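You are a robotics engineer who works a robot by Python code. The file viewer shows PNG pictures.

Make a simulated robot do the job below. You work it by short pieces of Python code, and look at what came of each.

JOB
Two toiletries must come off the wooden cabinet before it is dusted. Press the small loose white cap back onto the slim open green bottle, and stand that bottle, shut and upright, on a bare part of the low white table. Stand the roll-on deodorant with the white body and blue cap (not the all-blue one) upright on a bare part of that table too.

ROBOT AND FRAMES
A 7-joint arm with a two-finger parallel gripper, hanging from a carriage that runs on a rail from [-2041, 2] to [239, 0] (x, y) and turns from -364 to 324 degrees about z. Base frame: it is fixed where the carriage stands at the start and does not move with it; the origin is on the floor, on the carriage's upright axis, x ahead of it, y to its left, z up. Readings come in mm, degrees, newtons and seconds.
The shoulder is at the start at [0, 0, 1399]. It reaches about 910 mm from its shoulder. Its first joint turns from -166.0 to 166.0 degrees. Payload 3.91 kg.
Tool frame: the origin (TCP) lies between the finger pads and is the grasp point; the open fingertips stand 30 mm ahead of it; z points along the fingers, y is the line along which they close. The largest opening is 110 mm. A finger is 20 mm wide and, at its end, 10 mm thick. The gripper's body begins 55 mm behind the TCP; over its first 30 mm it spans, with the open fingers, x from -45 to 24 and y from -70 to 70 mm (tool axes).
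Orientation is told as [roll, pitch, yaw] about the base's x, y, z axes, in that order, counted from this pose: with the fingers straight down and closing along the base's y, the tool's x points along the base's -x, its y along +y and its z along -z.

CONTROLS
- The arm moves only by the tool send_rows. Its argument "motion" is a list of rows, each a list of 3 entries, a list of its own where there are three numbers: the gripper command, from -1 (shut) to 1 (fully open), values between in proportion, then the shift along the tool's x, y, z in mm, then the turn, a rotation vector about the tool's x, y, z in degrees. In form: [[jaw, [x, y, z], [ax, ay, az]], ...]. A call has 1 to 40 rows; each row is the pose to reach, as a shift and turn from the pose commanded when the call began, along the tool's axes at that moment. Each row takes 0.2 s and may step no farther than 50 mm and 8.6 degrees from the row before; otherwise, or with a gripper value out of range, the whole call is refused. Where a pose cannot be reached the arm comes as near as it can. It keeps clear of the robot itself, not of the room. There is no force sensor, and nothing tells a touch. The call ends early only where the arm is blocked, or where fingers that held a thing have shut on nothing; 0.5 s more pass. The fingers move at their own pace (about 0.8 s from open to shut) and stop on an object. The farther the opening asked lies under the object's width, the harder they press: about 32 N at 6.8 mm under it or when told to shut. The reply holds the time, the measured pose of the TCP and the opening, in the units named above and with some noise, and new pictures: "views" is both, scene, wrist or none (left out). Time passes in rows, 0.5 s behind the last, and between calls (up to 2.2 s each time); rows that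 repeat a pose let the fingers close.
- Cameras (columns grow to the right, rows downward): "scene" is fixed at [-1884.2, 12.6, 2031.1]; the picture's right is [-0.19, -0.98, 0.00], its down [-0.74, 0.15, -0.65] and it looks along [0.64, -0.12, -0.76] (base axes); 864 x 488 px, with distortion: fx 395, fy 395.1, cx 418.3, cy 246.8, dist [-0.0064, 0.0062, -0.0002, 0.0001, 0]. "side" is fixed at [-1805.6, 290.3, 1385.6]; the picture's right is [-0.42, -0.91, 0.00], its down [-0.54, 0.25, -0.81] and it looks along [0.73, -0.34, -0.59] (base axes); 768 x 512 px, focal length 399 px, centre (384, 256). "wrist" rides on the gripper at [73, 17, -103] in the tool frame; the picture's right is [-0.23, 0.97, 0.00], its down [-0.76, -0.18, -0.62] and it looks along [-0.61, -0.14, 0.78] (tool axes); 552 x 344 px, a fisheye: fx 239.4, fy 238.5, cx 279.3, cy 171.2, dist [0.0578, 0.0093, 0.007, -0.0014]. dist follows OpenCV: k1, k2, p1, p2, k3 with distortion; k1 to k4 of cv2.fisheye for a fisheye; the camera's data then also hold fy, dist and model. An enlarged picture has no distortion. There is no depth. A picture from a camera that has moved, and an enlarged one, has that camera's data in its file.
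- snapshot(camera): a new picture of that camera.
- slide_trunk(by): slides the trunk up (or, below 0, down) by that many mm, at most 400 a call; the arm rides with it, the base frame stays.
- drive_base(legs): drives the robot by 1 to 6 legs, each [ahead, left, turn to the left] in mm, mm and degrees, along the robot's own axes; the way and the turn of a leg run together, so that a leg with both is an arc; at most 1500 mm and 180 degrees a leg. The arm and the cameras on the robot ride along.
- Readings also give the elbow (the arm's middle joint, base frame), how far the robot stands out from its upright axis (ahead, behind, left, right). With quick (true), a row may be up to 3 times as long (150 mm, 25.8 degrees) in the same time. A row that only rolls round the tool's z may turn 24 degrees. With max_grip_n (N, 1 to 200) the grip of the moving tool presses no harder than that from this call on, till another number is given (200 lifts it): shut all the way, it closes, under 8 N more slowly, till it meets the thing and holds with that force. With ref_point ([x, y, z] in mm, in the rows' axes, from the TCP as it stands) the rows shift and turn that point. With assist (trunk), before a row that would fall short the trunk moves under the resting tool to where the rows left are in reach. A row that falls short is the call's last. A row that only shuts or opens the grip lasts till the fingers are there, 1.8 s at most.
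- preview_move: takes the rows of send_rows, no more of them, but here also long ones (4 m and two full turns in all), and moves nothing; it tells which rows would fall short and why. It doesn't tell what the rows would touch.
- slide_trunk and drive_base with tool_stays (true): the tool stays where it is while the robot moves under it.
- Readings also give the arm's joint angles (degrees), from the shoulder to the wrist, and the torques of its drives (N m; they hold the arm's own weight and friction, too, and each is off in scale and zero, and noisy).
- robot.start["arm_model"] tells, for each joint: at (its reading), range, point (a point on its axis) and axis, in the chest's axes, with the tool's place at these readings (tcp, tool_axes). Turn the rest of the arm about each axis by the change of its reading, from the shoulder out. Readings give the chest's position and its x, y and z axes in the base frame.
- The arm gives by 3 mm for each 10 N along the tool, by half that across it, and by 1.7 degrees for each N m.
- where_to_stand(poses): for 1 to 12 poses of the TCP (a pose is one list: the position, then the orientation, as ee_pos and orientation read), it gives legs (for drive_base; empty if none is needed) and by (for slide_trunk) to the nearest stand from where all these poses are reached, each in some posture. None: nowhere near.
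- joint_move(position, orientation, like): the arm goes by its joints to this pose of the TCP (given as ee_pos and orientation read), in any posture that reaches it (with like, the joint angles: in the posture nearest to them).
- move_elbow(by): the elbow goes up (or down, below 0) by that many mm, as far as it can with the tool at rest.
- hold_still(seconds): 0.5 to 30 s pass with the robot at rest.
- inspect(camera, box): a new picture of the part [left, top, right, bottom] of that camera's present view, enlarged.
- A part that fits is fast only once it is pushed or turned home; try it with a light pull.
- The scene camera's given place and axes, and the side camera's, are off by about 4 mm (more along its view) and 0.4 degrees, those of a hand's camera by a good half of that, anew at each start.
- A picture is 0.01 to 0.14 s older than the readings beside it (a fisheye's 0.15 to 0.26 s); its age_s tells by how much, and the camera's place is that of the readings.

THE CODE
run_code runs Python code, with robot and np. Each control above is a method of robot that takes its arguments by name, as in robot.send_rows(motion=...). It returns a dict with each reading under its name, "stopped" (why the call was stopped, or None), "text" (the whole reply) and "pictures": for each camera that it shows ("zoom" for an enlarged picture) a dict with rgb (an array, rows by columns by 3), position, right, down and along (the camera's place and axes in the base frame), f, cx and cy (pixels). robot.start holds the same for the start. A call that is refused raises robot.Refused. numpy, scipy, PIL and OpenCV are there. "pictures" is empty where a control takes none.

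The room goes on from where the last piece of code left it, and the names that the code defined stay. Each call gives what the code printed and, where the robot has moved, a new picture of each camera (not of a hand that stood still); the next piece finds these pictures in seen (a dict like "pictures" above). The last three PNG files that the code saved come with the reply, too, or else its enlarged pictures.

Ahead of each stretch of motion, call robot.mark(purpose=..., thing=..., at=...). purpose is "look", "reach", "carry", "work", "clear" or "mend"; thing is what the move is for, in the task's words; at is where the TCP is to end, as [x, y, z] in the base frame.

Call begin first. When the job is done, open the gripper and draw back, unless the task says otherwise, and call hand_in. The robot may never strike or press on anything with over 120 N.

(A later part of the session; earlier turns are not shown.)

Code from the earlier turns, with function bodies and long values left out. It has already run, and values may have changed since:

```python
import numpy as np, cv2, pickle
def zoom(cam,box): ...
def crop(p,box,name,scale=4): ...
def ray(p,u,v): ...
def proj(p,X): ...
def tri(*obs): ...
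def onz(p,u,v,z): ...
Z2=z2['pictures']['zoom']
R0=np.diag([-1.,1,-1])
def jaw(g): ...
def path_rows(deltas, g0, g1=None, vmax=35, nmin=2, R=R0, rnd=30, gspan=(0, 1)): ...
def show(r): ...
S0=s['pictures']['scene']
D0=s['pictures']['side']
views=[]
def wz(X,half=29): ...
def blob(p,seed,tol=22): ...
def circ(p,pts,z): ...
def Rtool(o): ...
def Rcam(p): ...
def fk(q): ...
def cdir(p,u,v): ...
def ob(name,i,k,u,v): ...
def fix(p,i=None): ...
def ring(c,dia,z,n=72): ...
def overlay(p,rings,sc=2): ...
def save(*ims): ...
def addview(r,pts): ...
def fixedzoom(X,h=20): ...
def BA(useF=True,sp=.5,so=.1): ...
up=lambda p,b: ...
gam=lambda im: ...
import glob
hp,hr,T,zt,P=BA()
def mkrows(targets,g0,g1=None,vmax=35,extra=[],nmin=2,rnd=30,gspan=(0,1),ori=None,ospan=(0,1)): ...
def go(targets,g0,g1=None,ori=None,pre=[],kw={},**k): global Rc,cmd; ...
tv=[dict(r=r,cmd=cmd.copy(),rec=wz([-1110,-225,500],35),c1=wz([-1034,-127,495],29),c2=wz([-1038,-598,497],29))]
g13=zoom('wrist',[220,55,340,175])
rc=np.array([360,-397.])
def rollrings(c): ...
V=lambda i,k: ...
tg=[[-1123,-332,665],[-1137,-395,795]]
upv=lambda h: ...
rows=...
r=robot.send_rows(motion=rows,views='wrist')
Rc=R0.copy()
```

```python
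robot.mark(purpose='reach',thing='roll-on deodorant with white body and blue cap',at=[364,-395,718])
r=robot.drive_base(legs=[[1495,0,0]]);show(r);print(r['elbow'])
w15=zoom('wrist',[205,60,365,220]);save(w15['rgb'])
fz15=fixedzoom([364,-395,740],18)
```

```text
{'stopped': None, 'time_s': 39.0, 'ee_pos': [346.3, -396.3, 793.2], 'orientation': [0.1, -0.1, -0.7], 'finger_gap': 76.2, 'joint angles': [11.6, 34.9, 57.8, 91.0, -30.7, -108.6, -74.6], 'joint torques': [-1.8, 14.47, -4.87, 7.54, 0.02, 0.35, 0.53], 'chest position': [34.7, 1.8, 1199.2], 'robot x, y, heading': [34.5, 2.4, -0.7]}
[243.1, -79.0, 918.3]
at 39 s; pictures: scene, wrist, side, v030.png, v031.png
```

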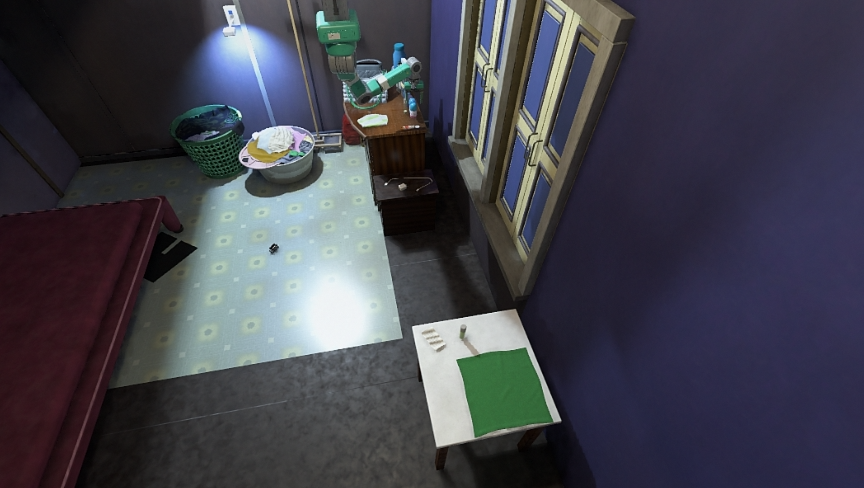

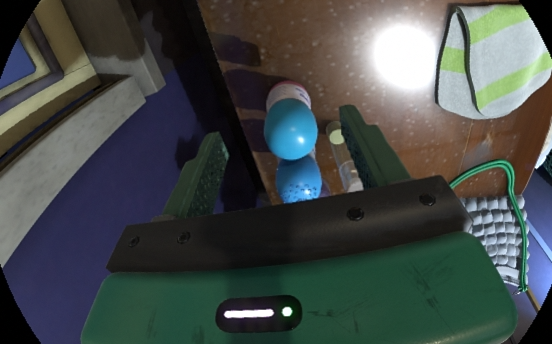

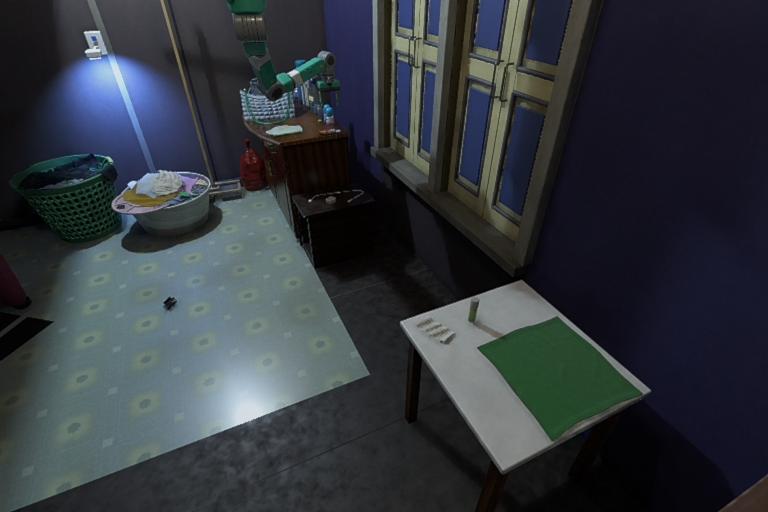

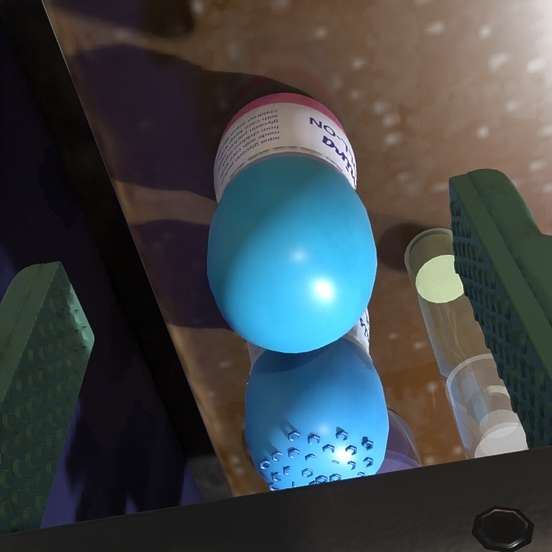

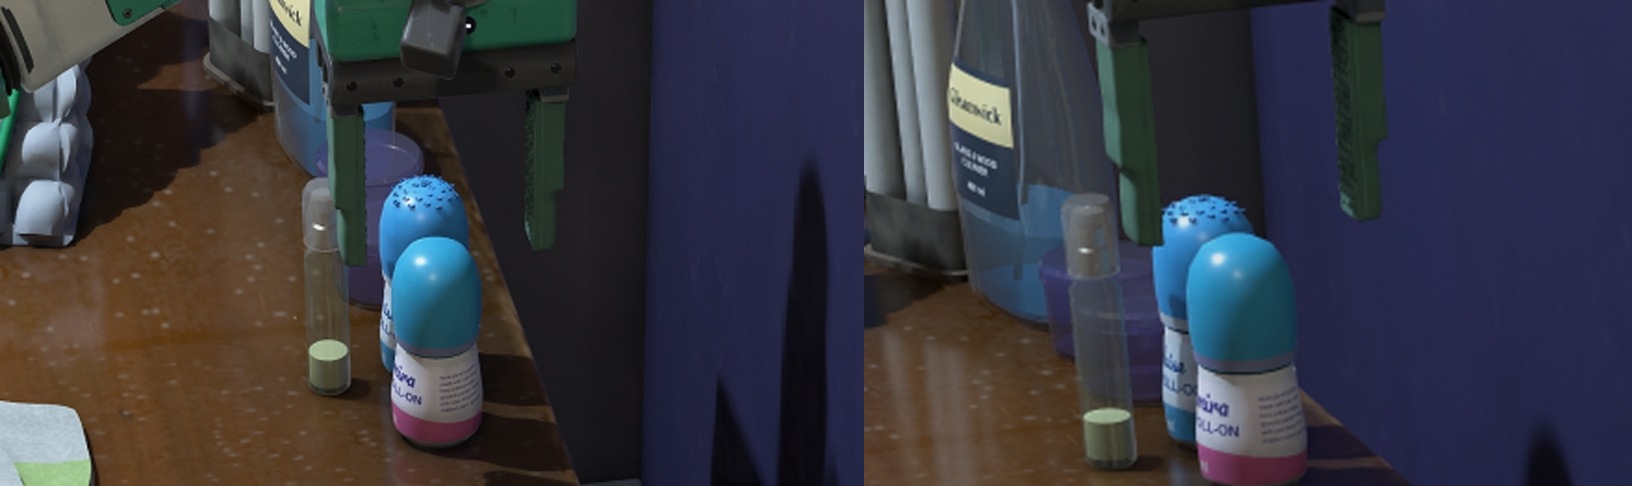

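```python
def fixr(p,r):
    q=dict(p);Rt=Rtool(r['orientation']);R=Rt@hr
    q.update(position=np.array(r['ee_pos'])+Rt@hp,right=R[:,0],down=R[:,1],along=R[:,2]);return q
q=fixr(w15,r)
print('clear liquid now',onz(q,441,279,P['liq'][2]),P['liq'])
print('roll-on dome',onz(q,292,270,736.5),onz(V(0,'W1'),149,335,736.5),onz(V(1,'clear'),1214-1104,166,736.5))
print('base arc',circ(q,[(229,122),(243,106),(262,96),(287,93),(310,98),(331,111),(343,127)],zt+8))
print('clear top',tri((V(0,'W1'),315,476),(V(1,'clear'),1451-1104,362)))
rc=np.array([364.5,-395])
rr=lambda c:[ring(c,41,zt+8),ring(c,42,zt+17),ring(c,36,zt+48),ring(c,41,zt+72),ring(c,33,zt+86)]
save(overlay(q,rr(rc),2));print(sorted(glob.glob('v*.png'))[-1])
```

```text
clear liquid now [ 413.2 -348.6  677.5] [ 412.16026356 -351.4322839   677.47609148]
roll-on dome [ 364.2 -392.   736.5] [ 363.1 -395.9  736.5] [ 363.7 -395.   736.5]
base arc (array([ 364.98, -392.  ]), 42.08)
clear top (array([ 411.2, -351.1,  761.6]), [0.0, 0.0])
v032.png
at 39 s; pictures: v032.png
```

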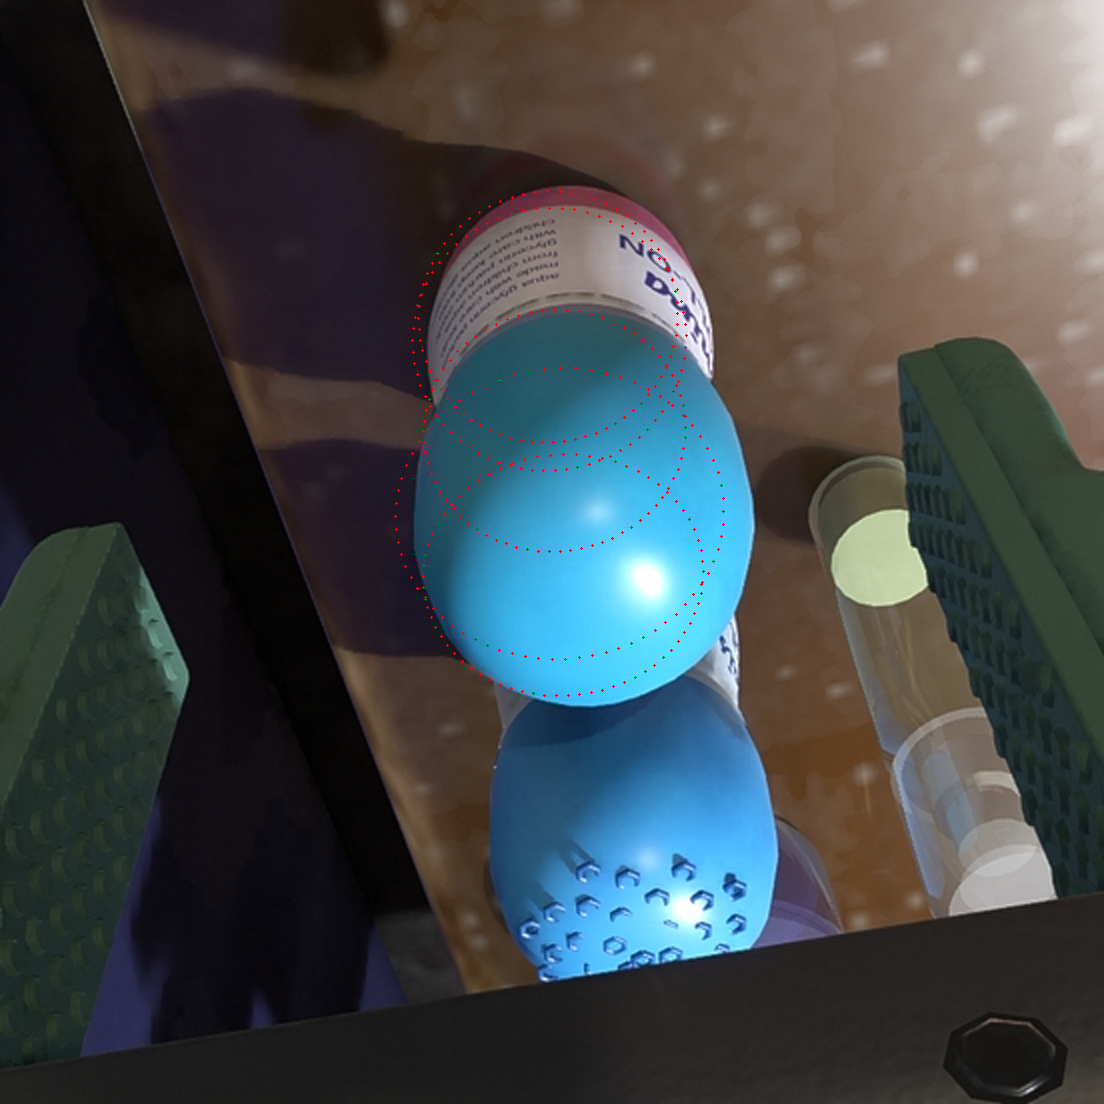

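```python
cmd=np.array([346.3,-396.3,794.5]);Rc=Rtool([0,0,-0.7])
r=go([[364.8,-392,765],[364.8,-392,716.5]],76,68,vmax=24,rnd=20,extra=[68])
w16=zoom('wrist',[195,60,375,220]);save(w16['rgb'])
fz16=fixedzoom([364,-395,730],18)
```

```text
{'stopped': None, 'time_s': 40.5, 'ee_pos': [364.4, -394.1, 715.2], 'orientation': [0.1, 0.2, -0.8], 'finger_gap': 69.3, 'joint angles': [11.7, 32.5, 58.5, 79.6, -27.6, -97.3, -69.2], 'joint torques': [-2.14, 13.79, -4.59, 7.5, 0.15, 0.33, 0.37], 'chest position': [35.0, -0.1, 1199.0], 'robot x, y, heading': [34.3, 2.4, -0.7]}
at 40 s; pictures: scene, wrist, side, v033.png, v034.png
```

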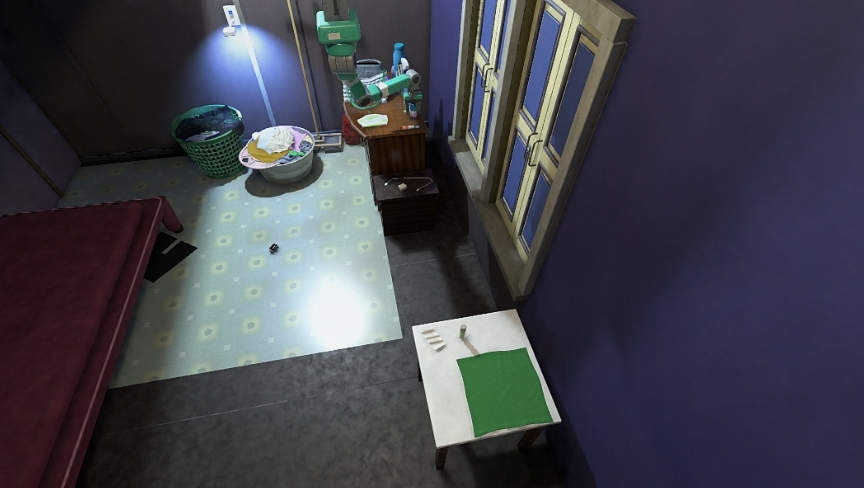

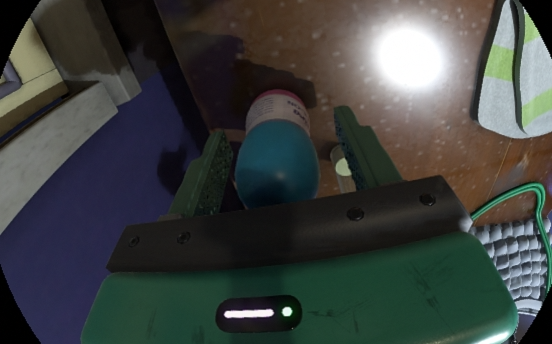

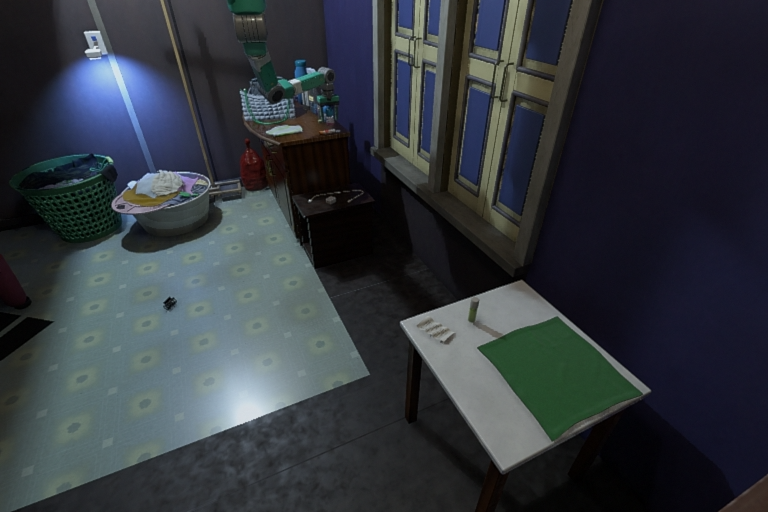

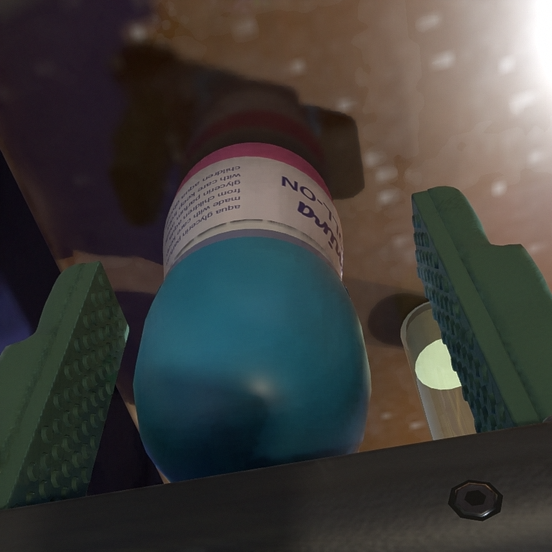

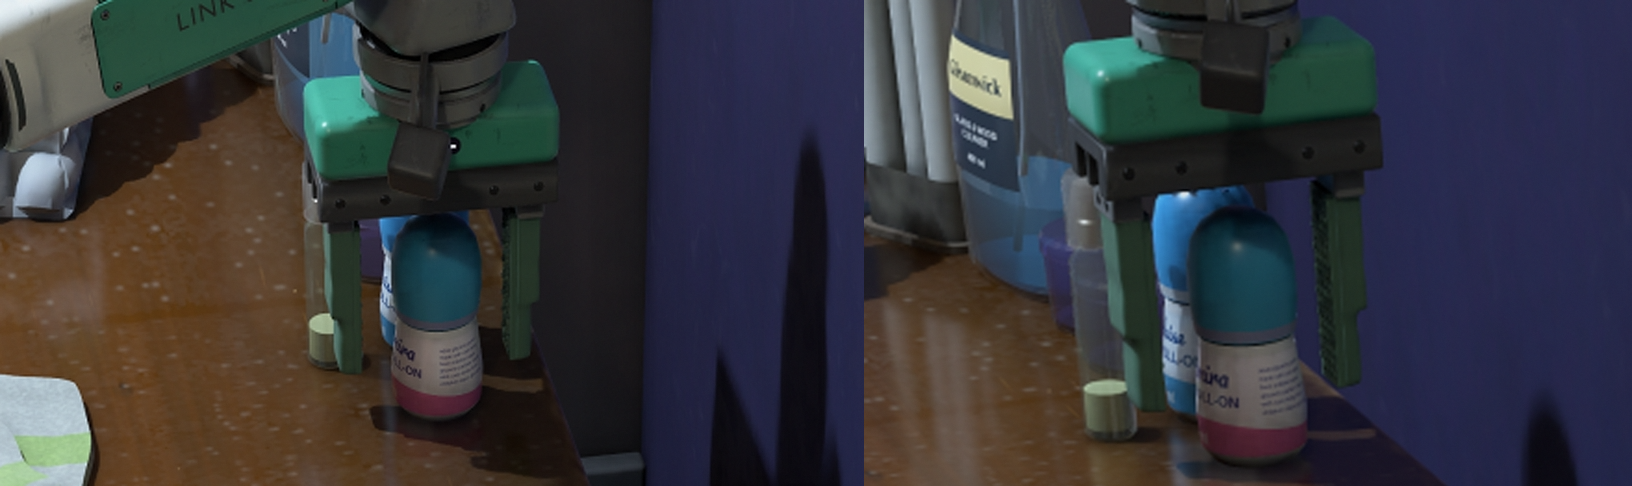

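```python
c,dia=circ(fix(w16),[(180,186),(197,162),(222,147),(250,142),(280,147),(305,160),(325,182)],zt+8-716);print(c,dia)
assert np.abs(c).max()<3.5
r=robot.send_rows(motion=[[-1,[0,0,0],[0,0,0]]],max_grip_n=24);show(r)
w17=zoom('wrist',[195,60,375,220])
assert 36<r['finger_gap']<46
zg=r['ee_pos'][2]
robot.mark(purpose='carry',thing='roll-on deodorant with white body and blue cap',at=[-1125,-450,557])
r=go([[362,-392,765],[285,-405,785]],0,vmax=30,rnd=30)
w18=zoom('wrist',[195,60,375,220]);save(w16['rgb'],w17['rgb'],w18['rgb'])
fz18=fixedzoom([340,-380,730],20)
```

```text
[-2.14 -1.27] 40.36
{'stopped': None, 'time_s': 41.8, 'ee_pos': [364.2, -394.2, 715.0], 'orientation': [0.1, 0.2, -0.8], 'finger_gap': 40.5, 'joint angles': [11.7, 32.5, 58.5, 79.6, -27.5, -97.3, -69.2], 'joint torques': [-1.77, 15.36, -4.38, 7.38, 0.07, 0.15, 0.46], 'chest position': [35.0, -0.1, 1199.0], 'robot x, y, heading': [34.3, 2.4, -0.7]}
{'stopped': None, 'time_s': 43.7, 'ee_pos': [282.4, -407.4, 782.8], 'orientation': [0.1, 0.2, -0.8], 'finger_gap': 40.5, 'joint angles': [14.1, 29.9, 59.7, 96.3, -27.4, -110.4, -80.0], 'joint torques': [-1.62, 13.22, -5.06, 7.43, -0.05, 0.26, 0.42], 'chest position': [35.0, -0.1, 1199.0], 'robot x, y, heading': [34.3, 2.4, -0.7]}
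at 44 s; pictures: scene, wrist, side, v035.png, v036.png
```

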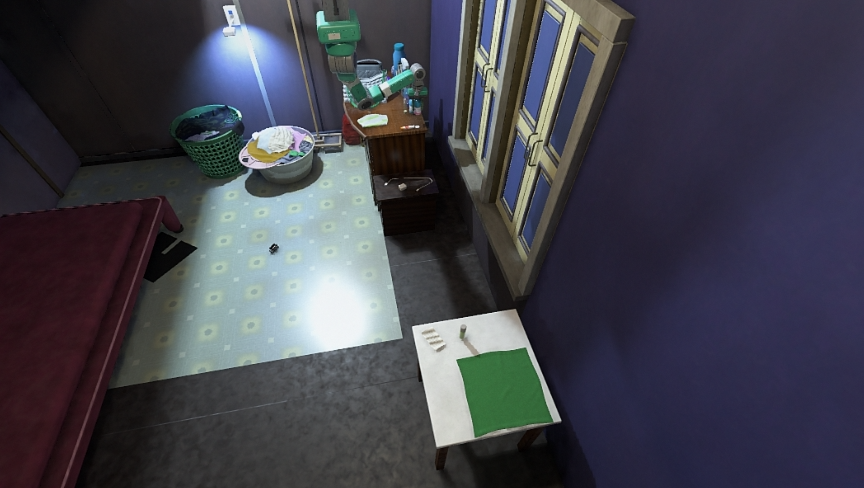

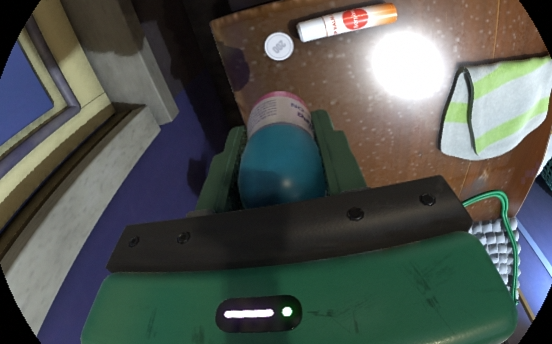

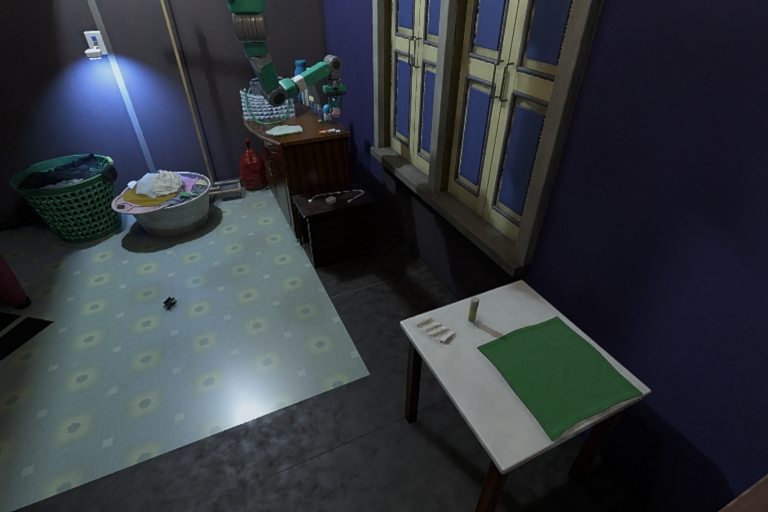

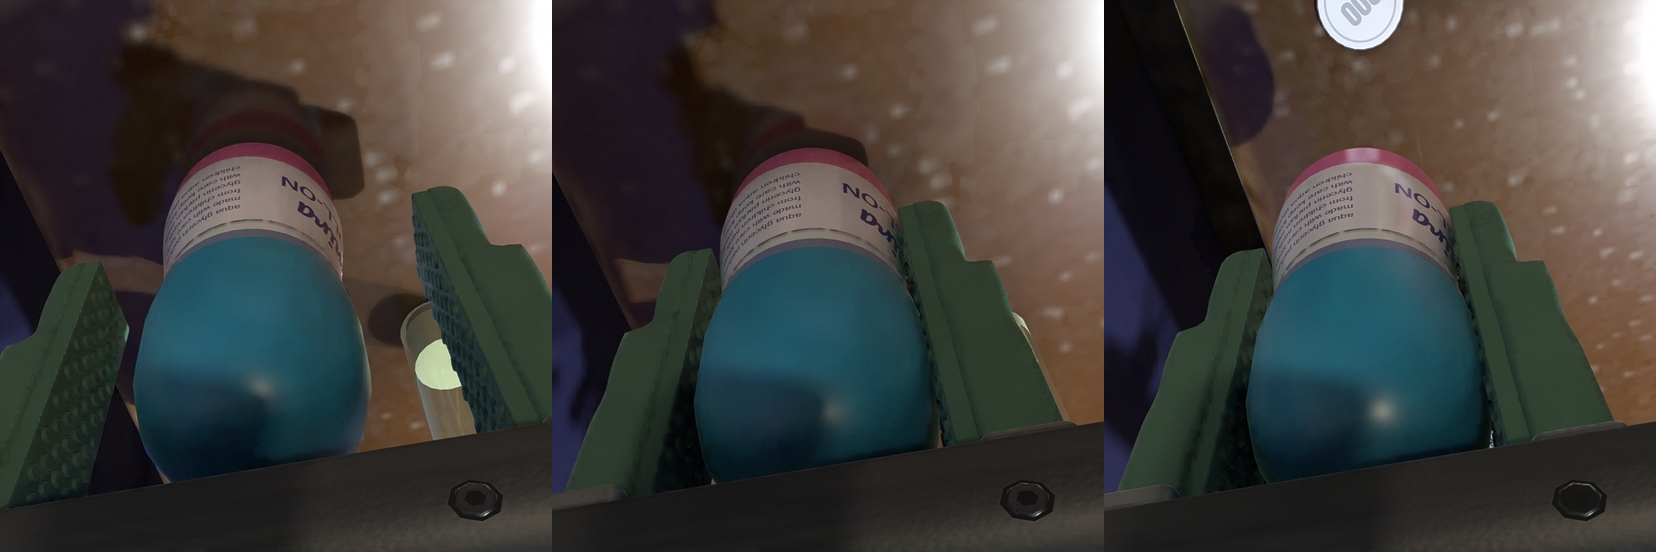

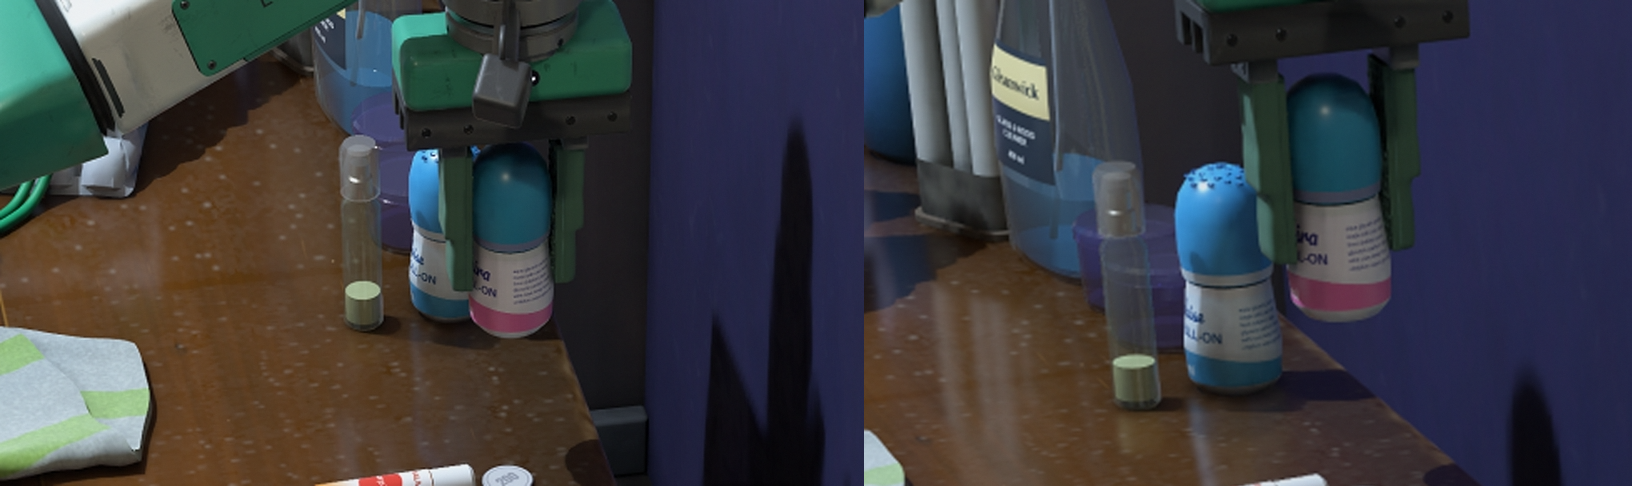

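```python
u,w=proj(D0,[360,-400,725])[0];c1=zoom('side',[int(u-13),int(w-14),int(u+13),int(w+12)])
u,w=proj(S0,[360,-400,725])[0];c2=zoom('scene',[int(u-11),int(w-13),int(u+11),int(w+9)])
up2=lambda im:cv2.resize(im,None,fx=2,fy=2,interpolation=cv2.INTER_CUBIC)
save(gam(up2(c1['rgb'][:,150:620])),gam(up2(c2['rgb'][:,200:670])))
save(gam(views[5]['pics']['liq']['rgb']),gam(views[7]['pics']['liq']['rgb']),gam(views[1]['pics']['clear']['rgb']))
save(gam(cv2.resize(views[5]['pics']['full']['rgb'][50:250,0:170],None,fx=5,fy=5,interpolation=cv2.INTER_CUBIC)),gam(cv2.resize(views[1]['pics']['full']['rgb'][30:230,170:340],None,fx=5,fy=5,interpolation=cv2.INTER_CUBIC)))
print(sorted(glob.glob('v*.png'))[-3:])
```

```text
['v037.png', 'v038.png', 'v039.png']
at 44 s; pictures: v037.png, v038.png, v039.png
```

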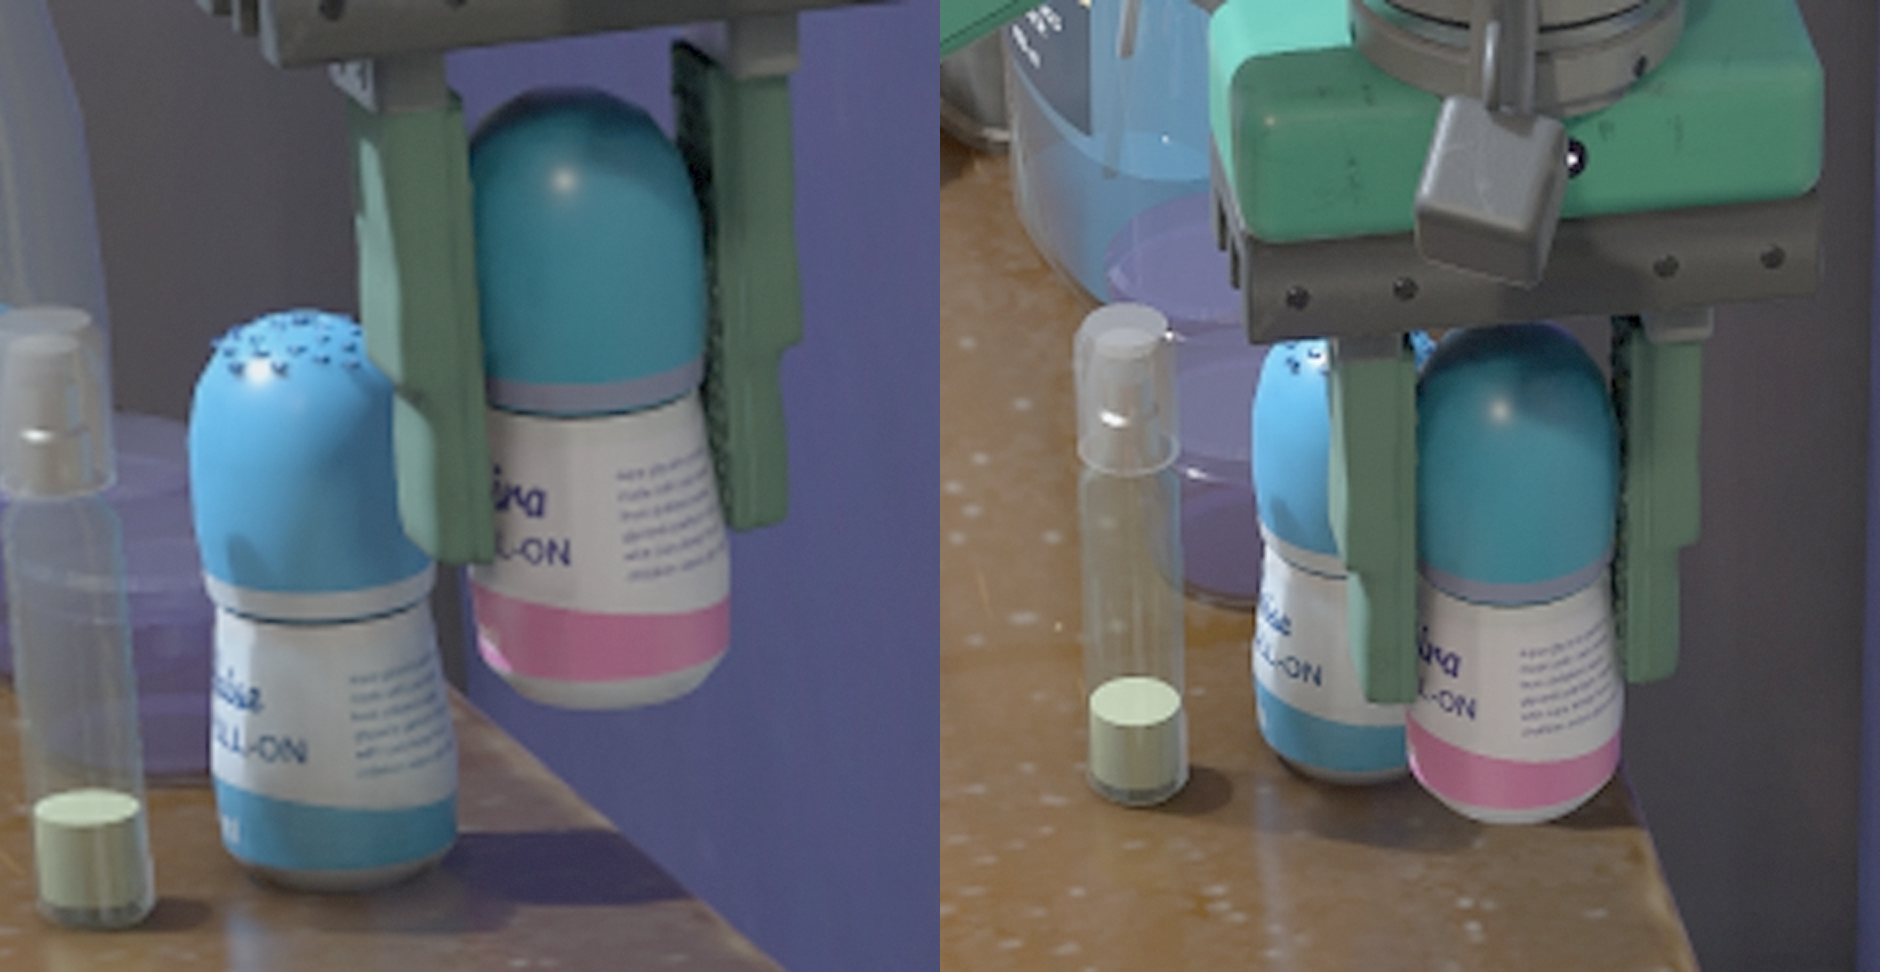

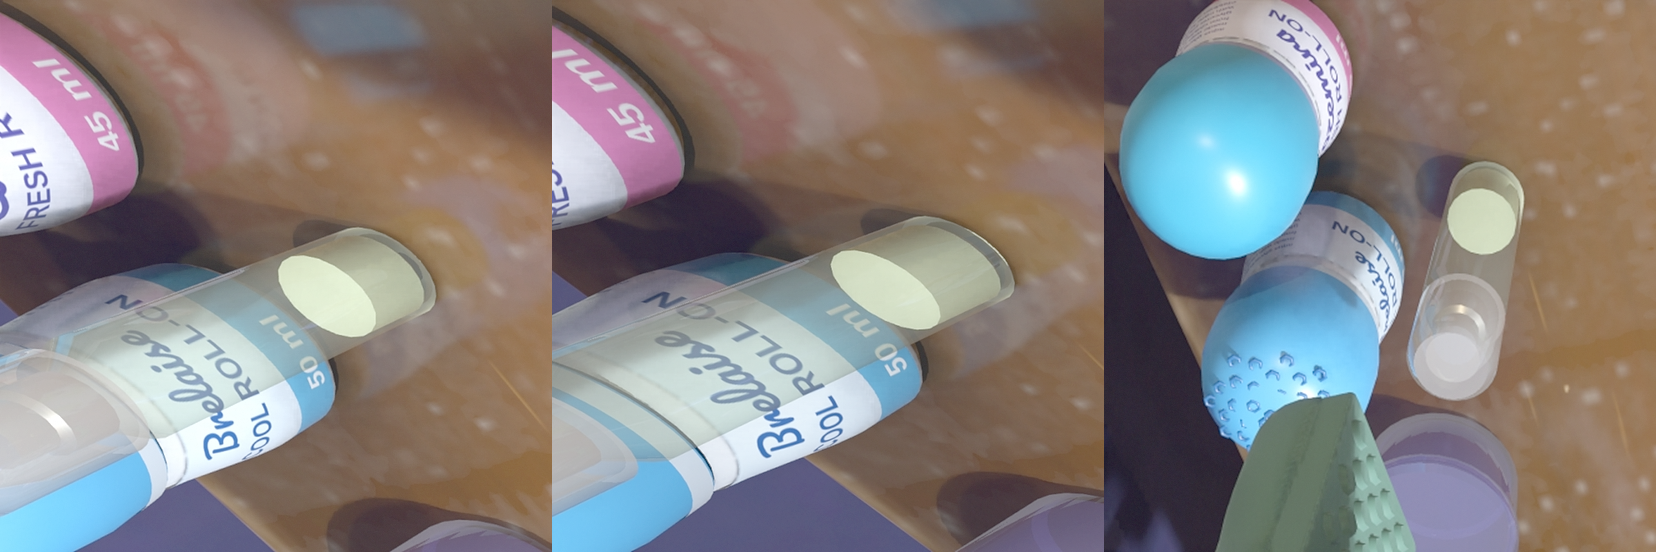

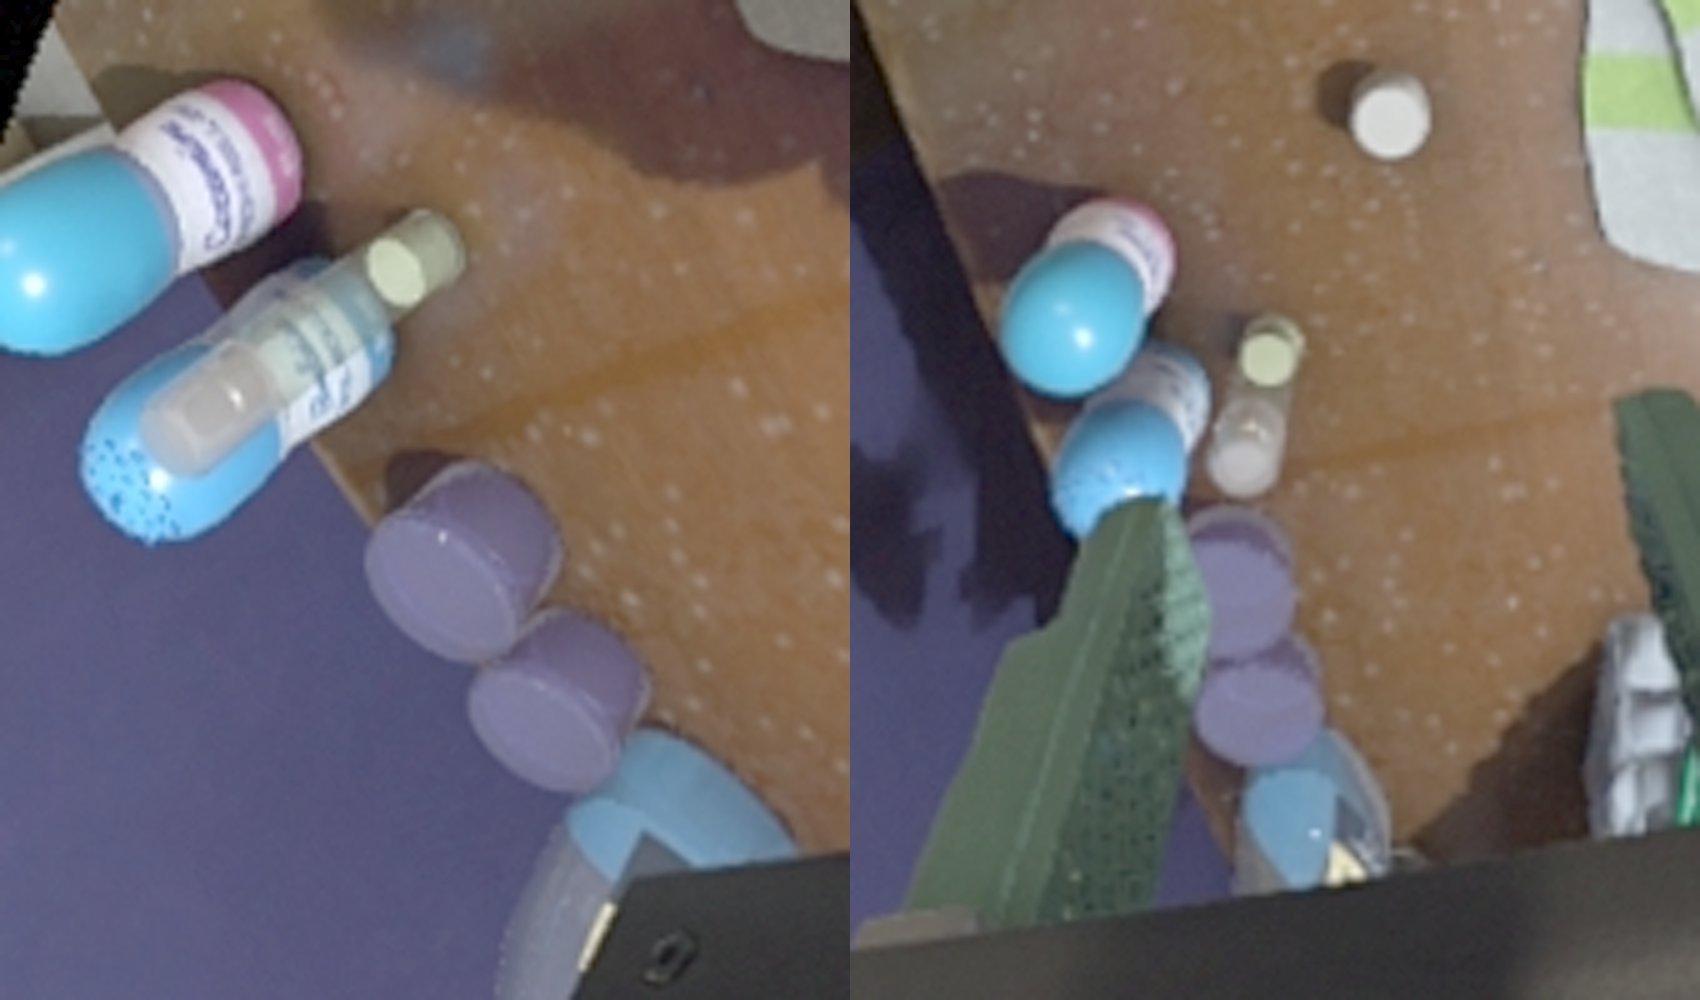

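```python
r=robot.drive_base(legs=[[-1407,0,0]]);show(r)
assert r['stopped'] is None and r['finger_gap']>36
cmd=np.array([r['ee_pos'][0],r['ee_pos'][1],785.]);Rc=Rtool([0,0,r['orientation'][2]])
tg=[[-1123,-447,670],[-1123,-447,575]]
pv=robot.preview_move(motion=mkrows(tg+[[-1123,-447,550]],0,vmax=40,rnd=40))['text'];print(pv)
assert pv.startswith('every')
r=go(tg,0,vmax=40,rnd=40)
w19=zoom('wrist',[195,60,375,220]);save(w18['rgb'],w19['rgb'])
fz19=fixedzoom([-1125,-420,540],36)
```

```text
{'stopped': None, 'time_s': 51.0, 'ee_pos': [-1116.7, -406.9, 785.0], 'orientation': [0.1, 0.2, -0.8], 'finger_gap': 40.5, 'joint angles': [14.0, 30.0, 59.6, 96.3, -27.4, -110.3, -80.0], 'joint torques': [-2.1, 12.66, -4.7, 7.55, 0.02, 0.17, 0.32], 'chest position': [-1366.9, 0.3, 1197.5], 'robot x, y, heading': [-1367.3, 0.7, -0.7]}
every row is in reach
{'stopped': None, 'time_s': 53.1, 'ee_pos': [-1122.5, -445.2, 574.1], 'orientation': [0.0, 0.1, -0.6], 'finger_gap': 40.5, 'joint angles': [32.0, 32.5, 58.4, 52.6, -28.6, -73.3, -76.7], 'joint torques': [-2.71, 15.38, -3.6, 7.36, 0.04, 0.22, 0.45], 'chest position': [-1367.1, 0.4, 1197.1], 'robot x, y, heading': [-1367.5, 0.7, -0.7]}
at 53 s; pictures: scene, wrist, side, v040.png, v041.png
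```

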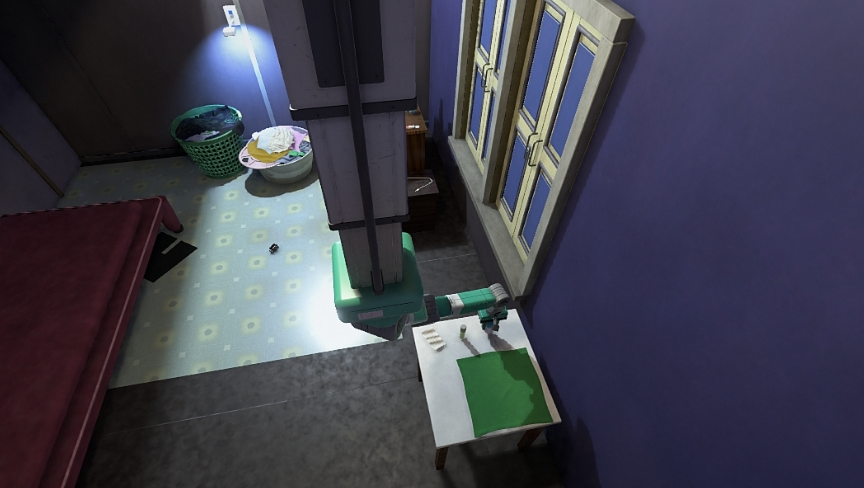

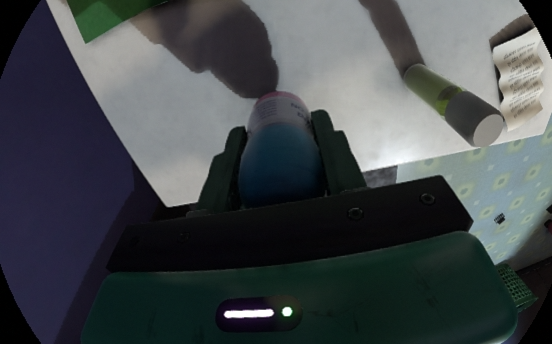

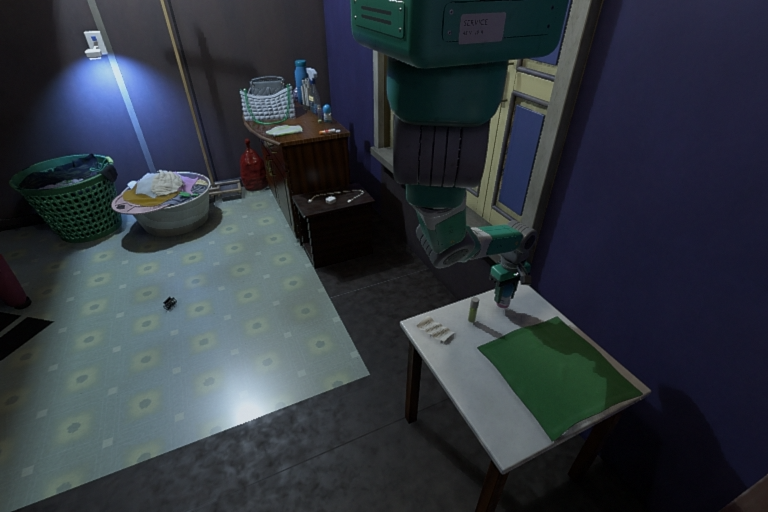

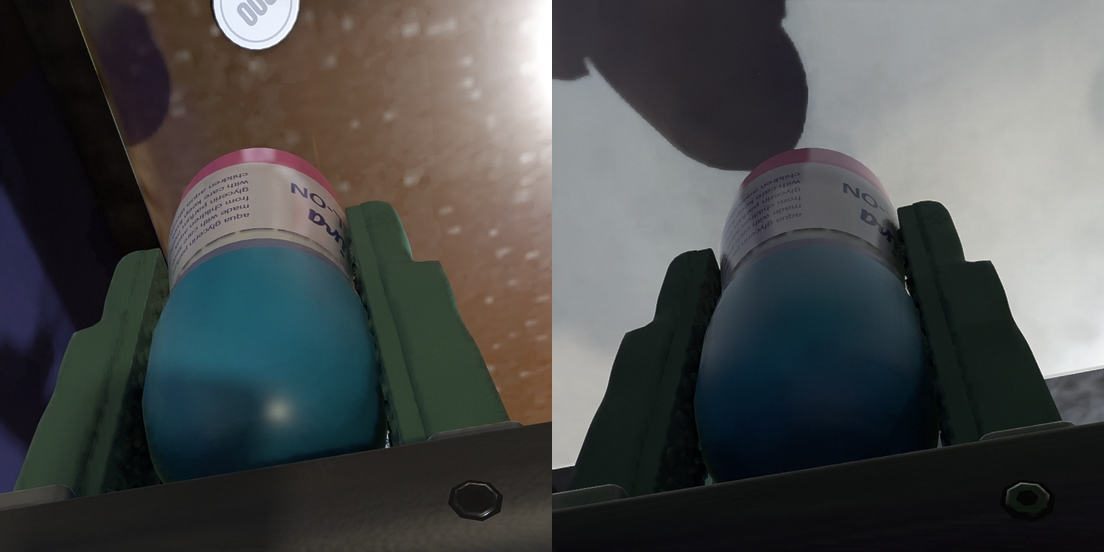

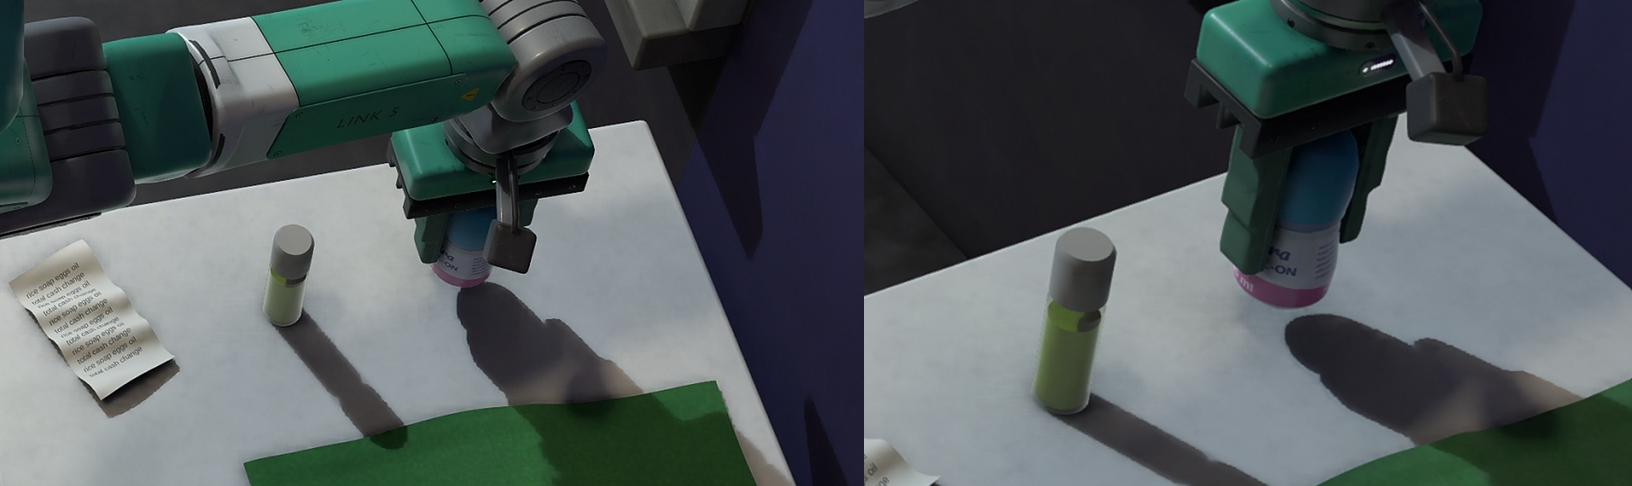

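```python
ra=r
r=go([[-1123,-447,555]],0,vmax=8)
print(fk(ra['joint angles'])[0],fk(r['joint angles'])[0])
fz20=fixedzoom([-1125,-440,530],24)
```

```text
{'stopped': None, 'time_s': 54.4, 'ee_pos': [-1122.1, -445.6, 554.3], 'orientation': [0.1, 0.1, -0.9], 'finger_gap': 40.5, 'joint angles': [35.4, 33.6, 57.3, 46.1, -30.1, -68.9, -75.7], 'joint torques': [-1.66, 15.28, -3.78, 5.96, -0.02, 0.37, 0.46], 'chest position': [-1367.1, 0.4, 1197.2], 'robot x, y, heading': [-1367.5, 0.7, -0.7]}
[ 248.59443915 -444.84801891 -625.22431062] [ 248.42655245 -444.65931782 -644.91466359]
at 54 s; pictures: scene, wrist, side, v042.png
```

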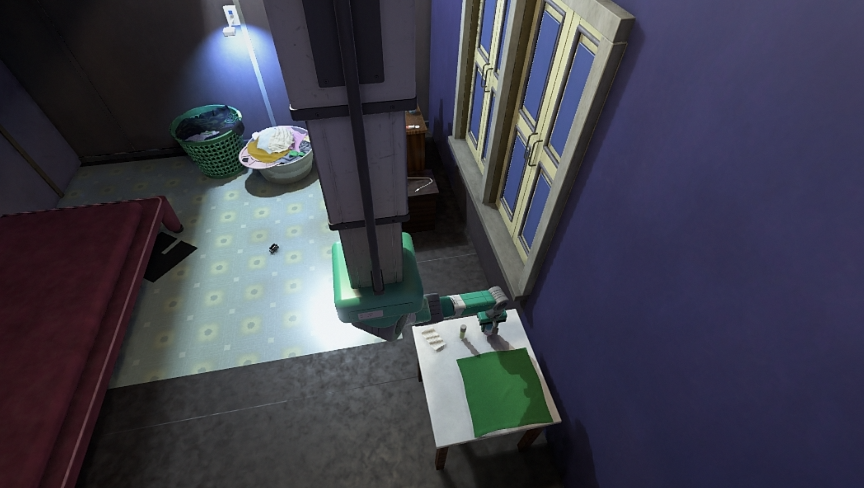

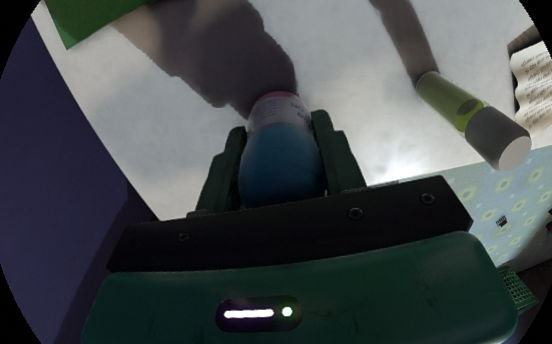

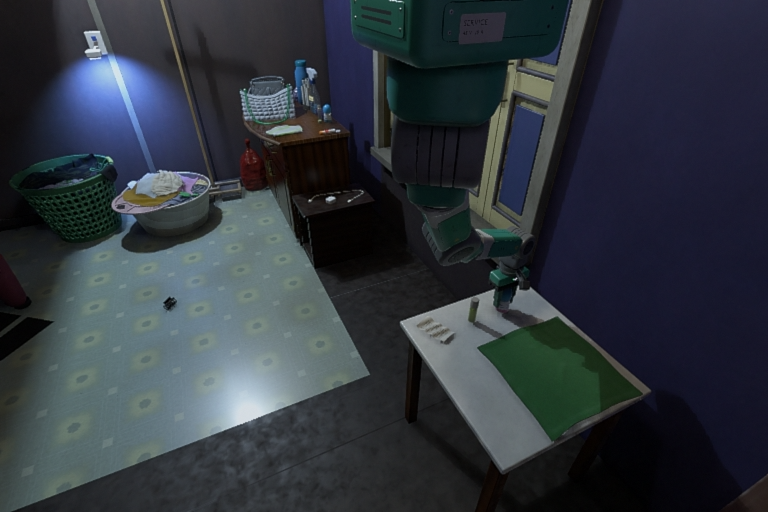

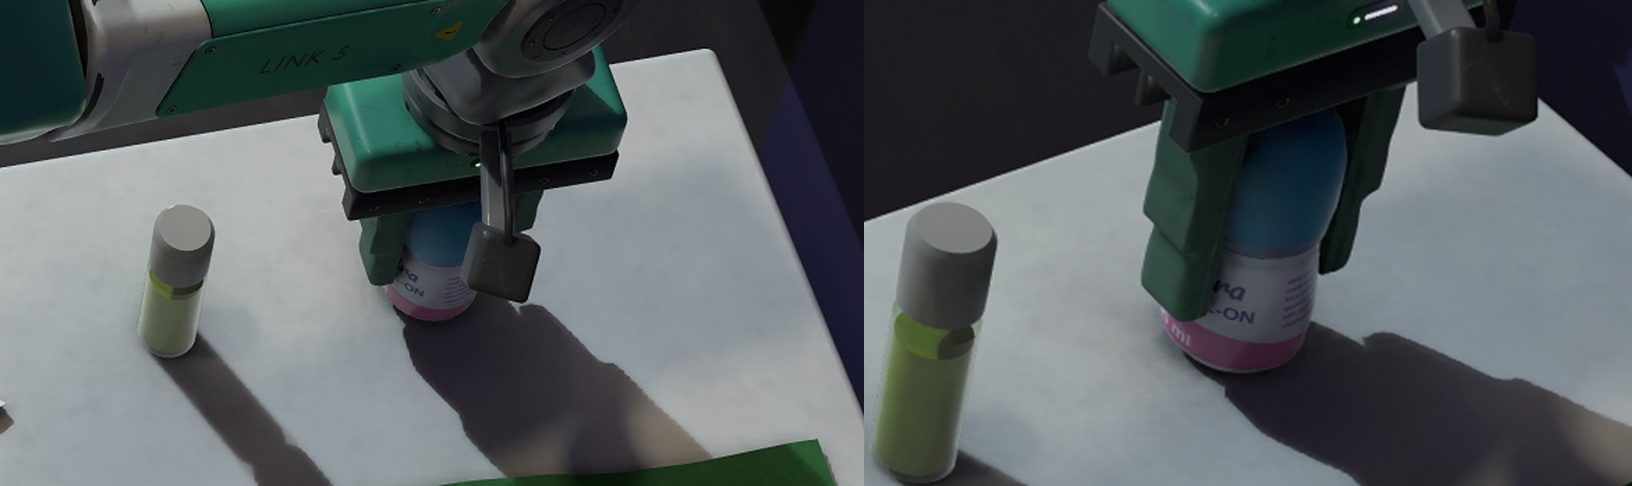

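```python
robot.mark(purpose='clear',thing='roll-on deodorant with white body and blue cap',at=[-1123,-425,745])
tg=[[-1123,-447,670],[-1123,-425,745]]
rows=mkrows(tg,76,110,vmax=40,rnd=25,gspan=(0,.9))
rows=[[-1,upv(-.8),[0,0,0]],[jaw(48),upv(-.8),[0,0,0]],[jaw(62),upv(-.8),[0,0,0]],[jaw(74),upv(0),[0,0,0]]]+rows
r=robot.send_rows(motion=rows,views='wrist');show(r);cmd=np.array(tg[-1],float)
fz21=fixedzoom([-1125,-390,540],30)
Bn=zoom('side',[235,55,360,155]);save(Z2['rgb'],Bn['rgb'])
```

```text
{'stopped': None, 'time_s': 57.7, 'ee_pos': [-1121.9, -424.5, 744.5], 'orientation': [-0.1, 0.0, -0.8], 'finger_gap': 109.5, 'joint angles': [17.1, 29.7, 60.1, 89.4, -26.3, -103.7, -80.1], 'joint torques': [-1.65, 14.02, -4.91, 7.97, -0.02, 0.2, 0.54], 'chest position': [-1367.0, 0.3, 1197.8], 'robot x, y, heading': [-1367.5, 0.7, -0.7]}
at 58 s; pictures: scene, wrist, side, v043.png, v044.png
```

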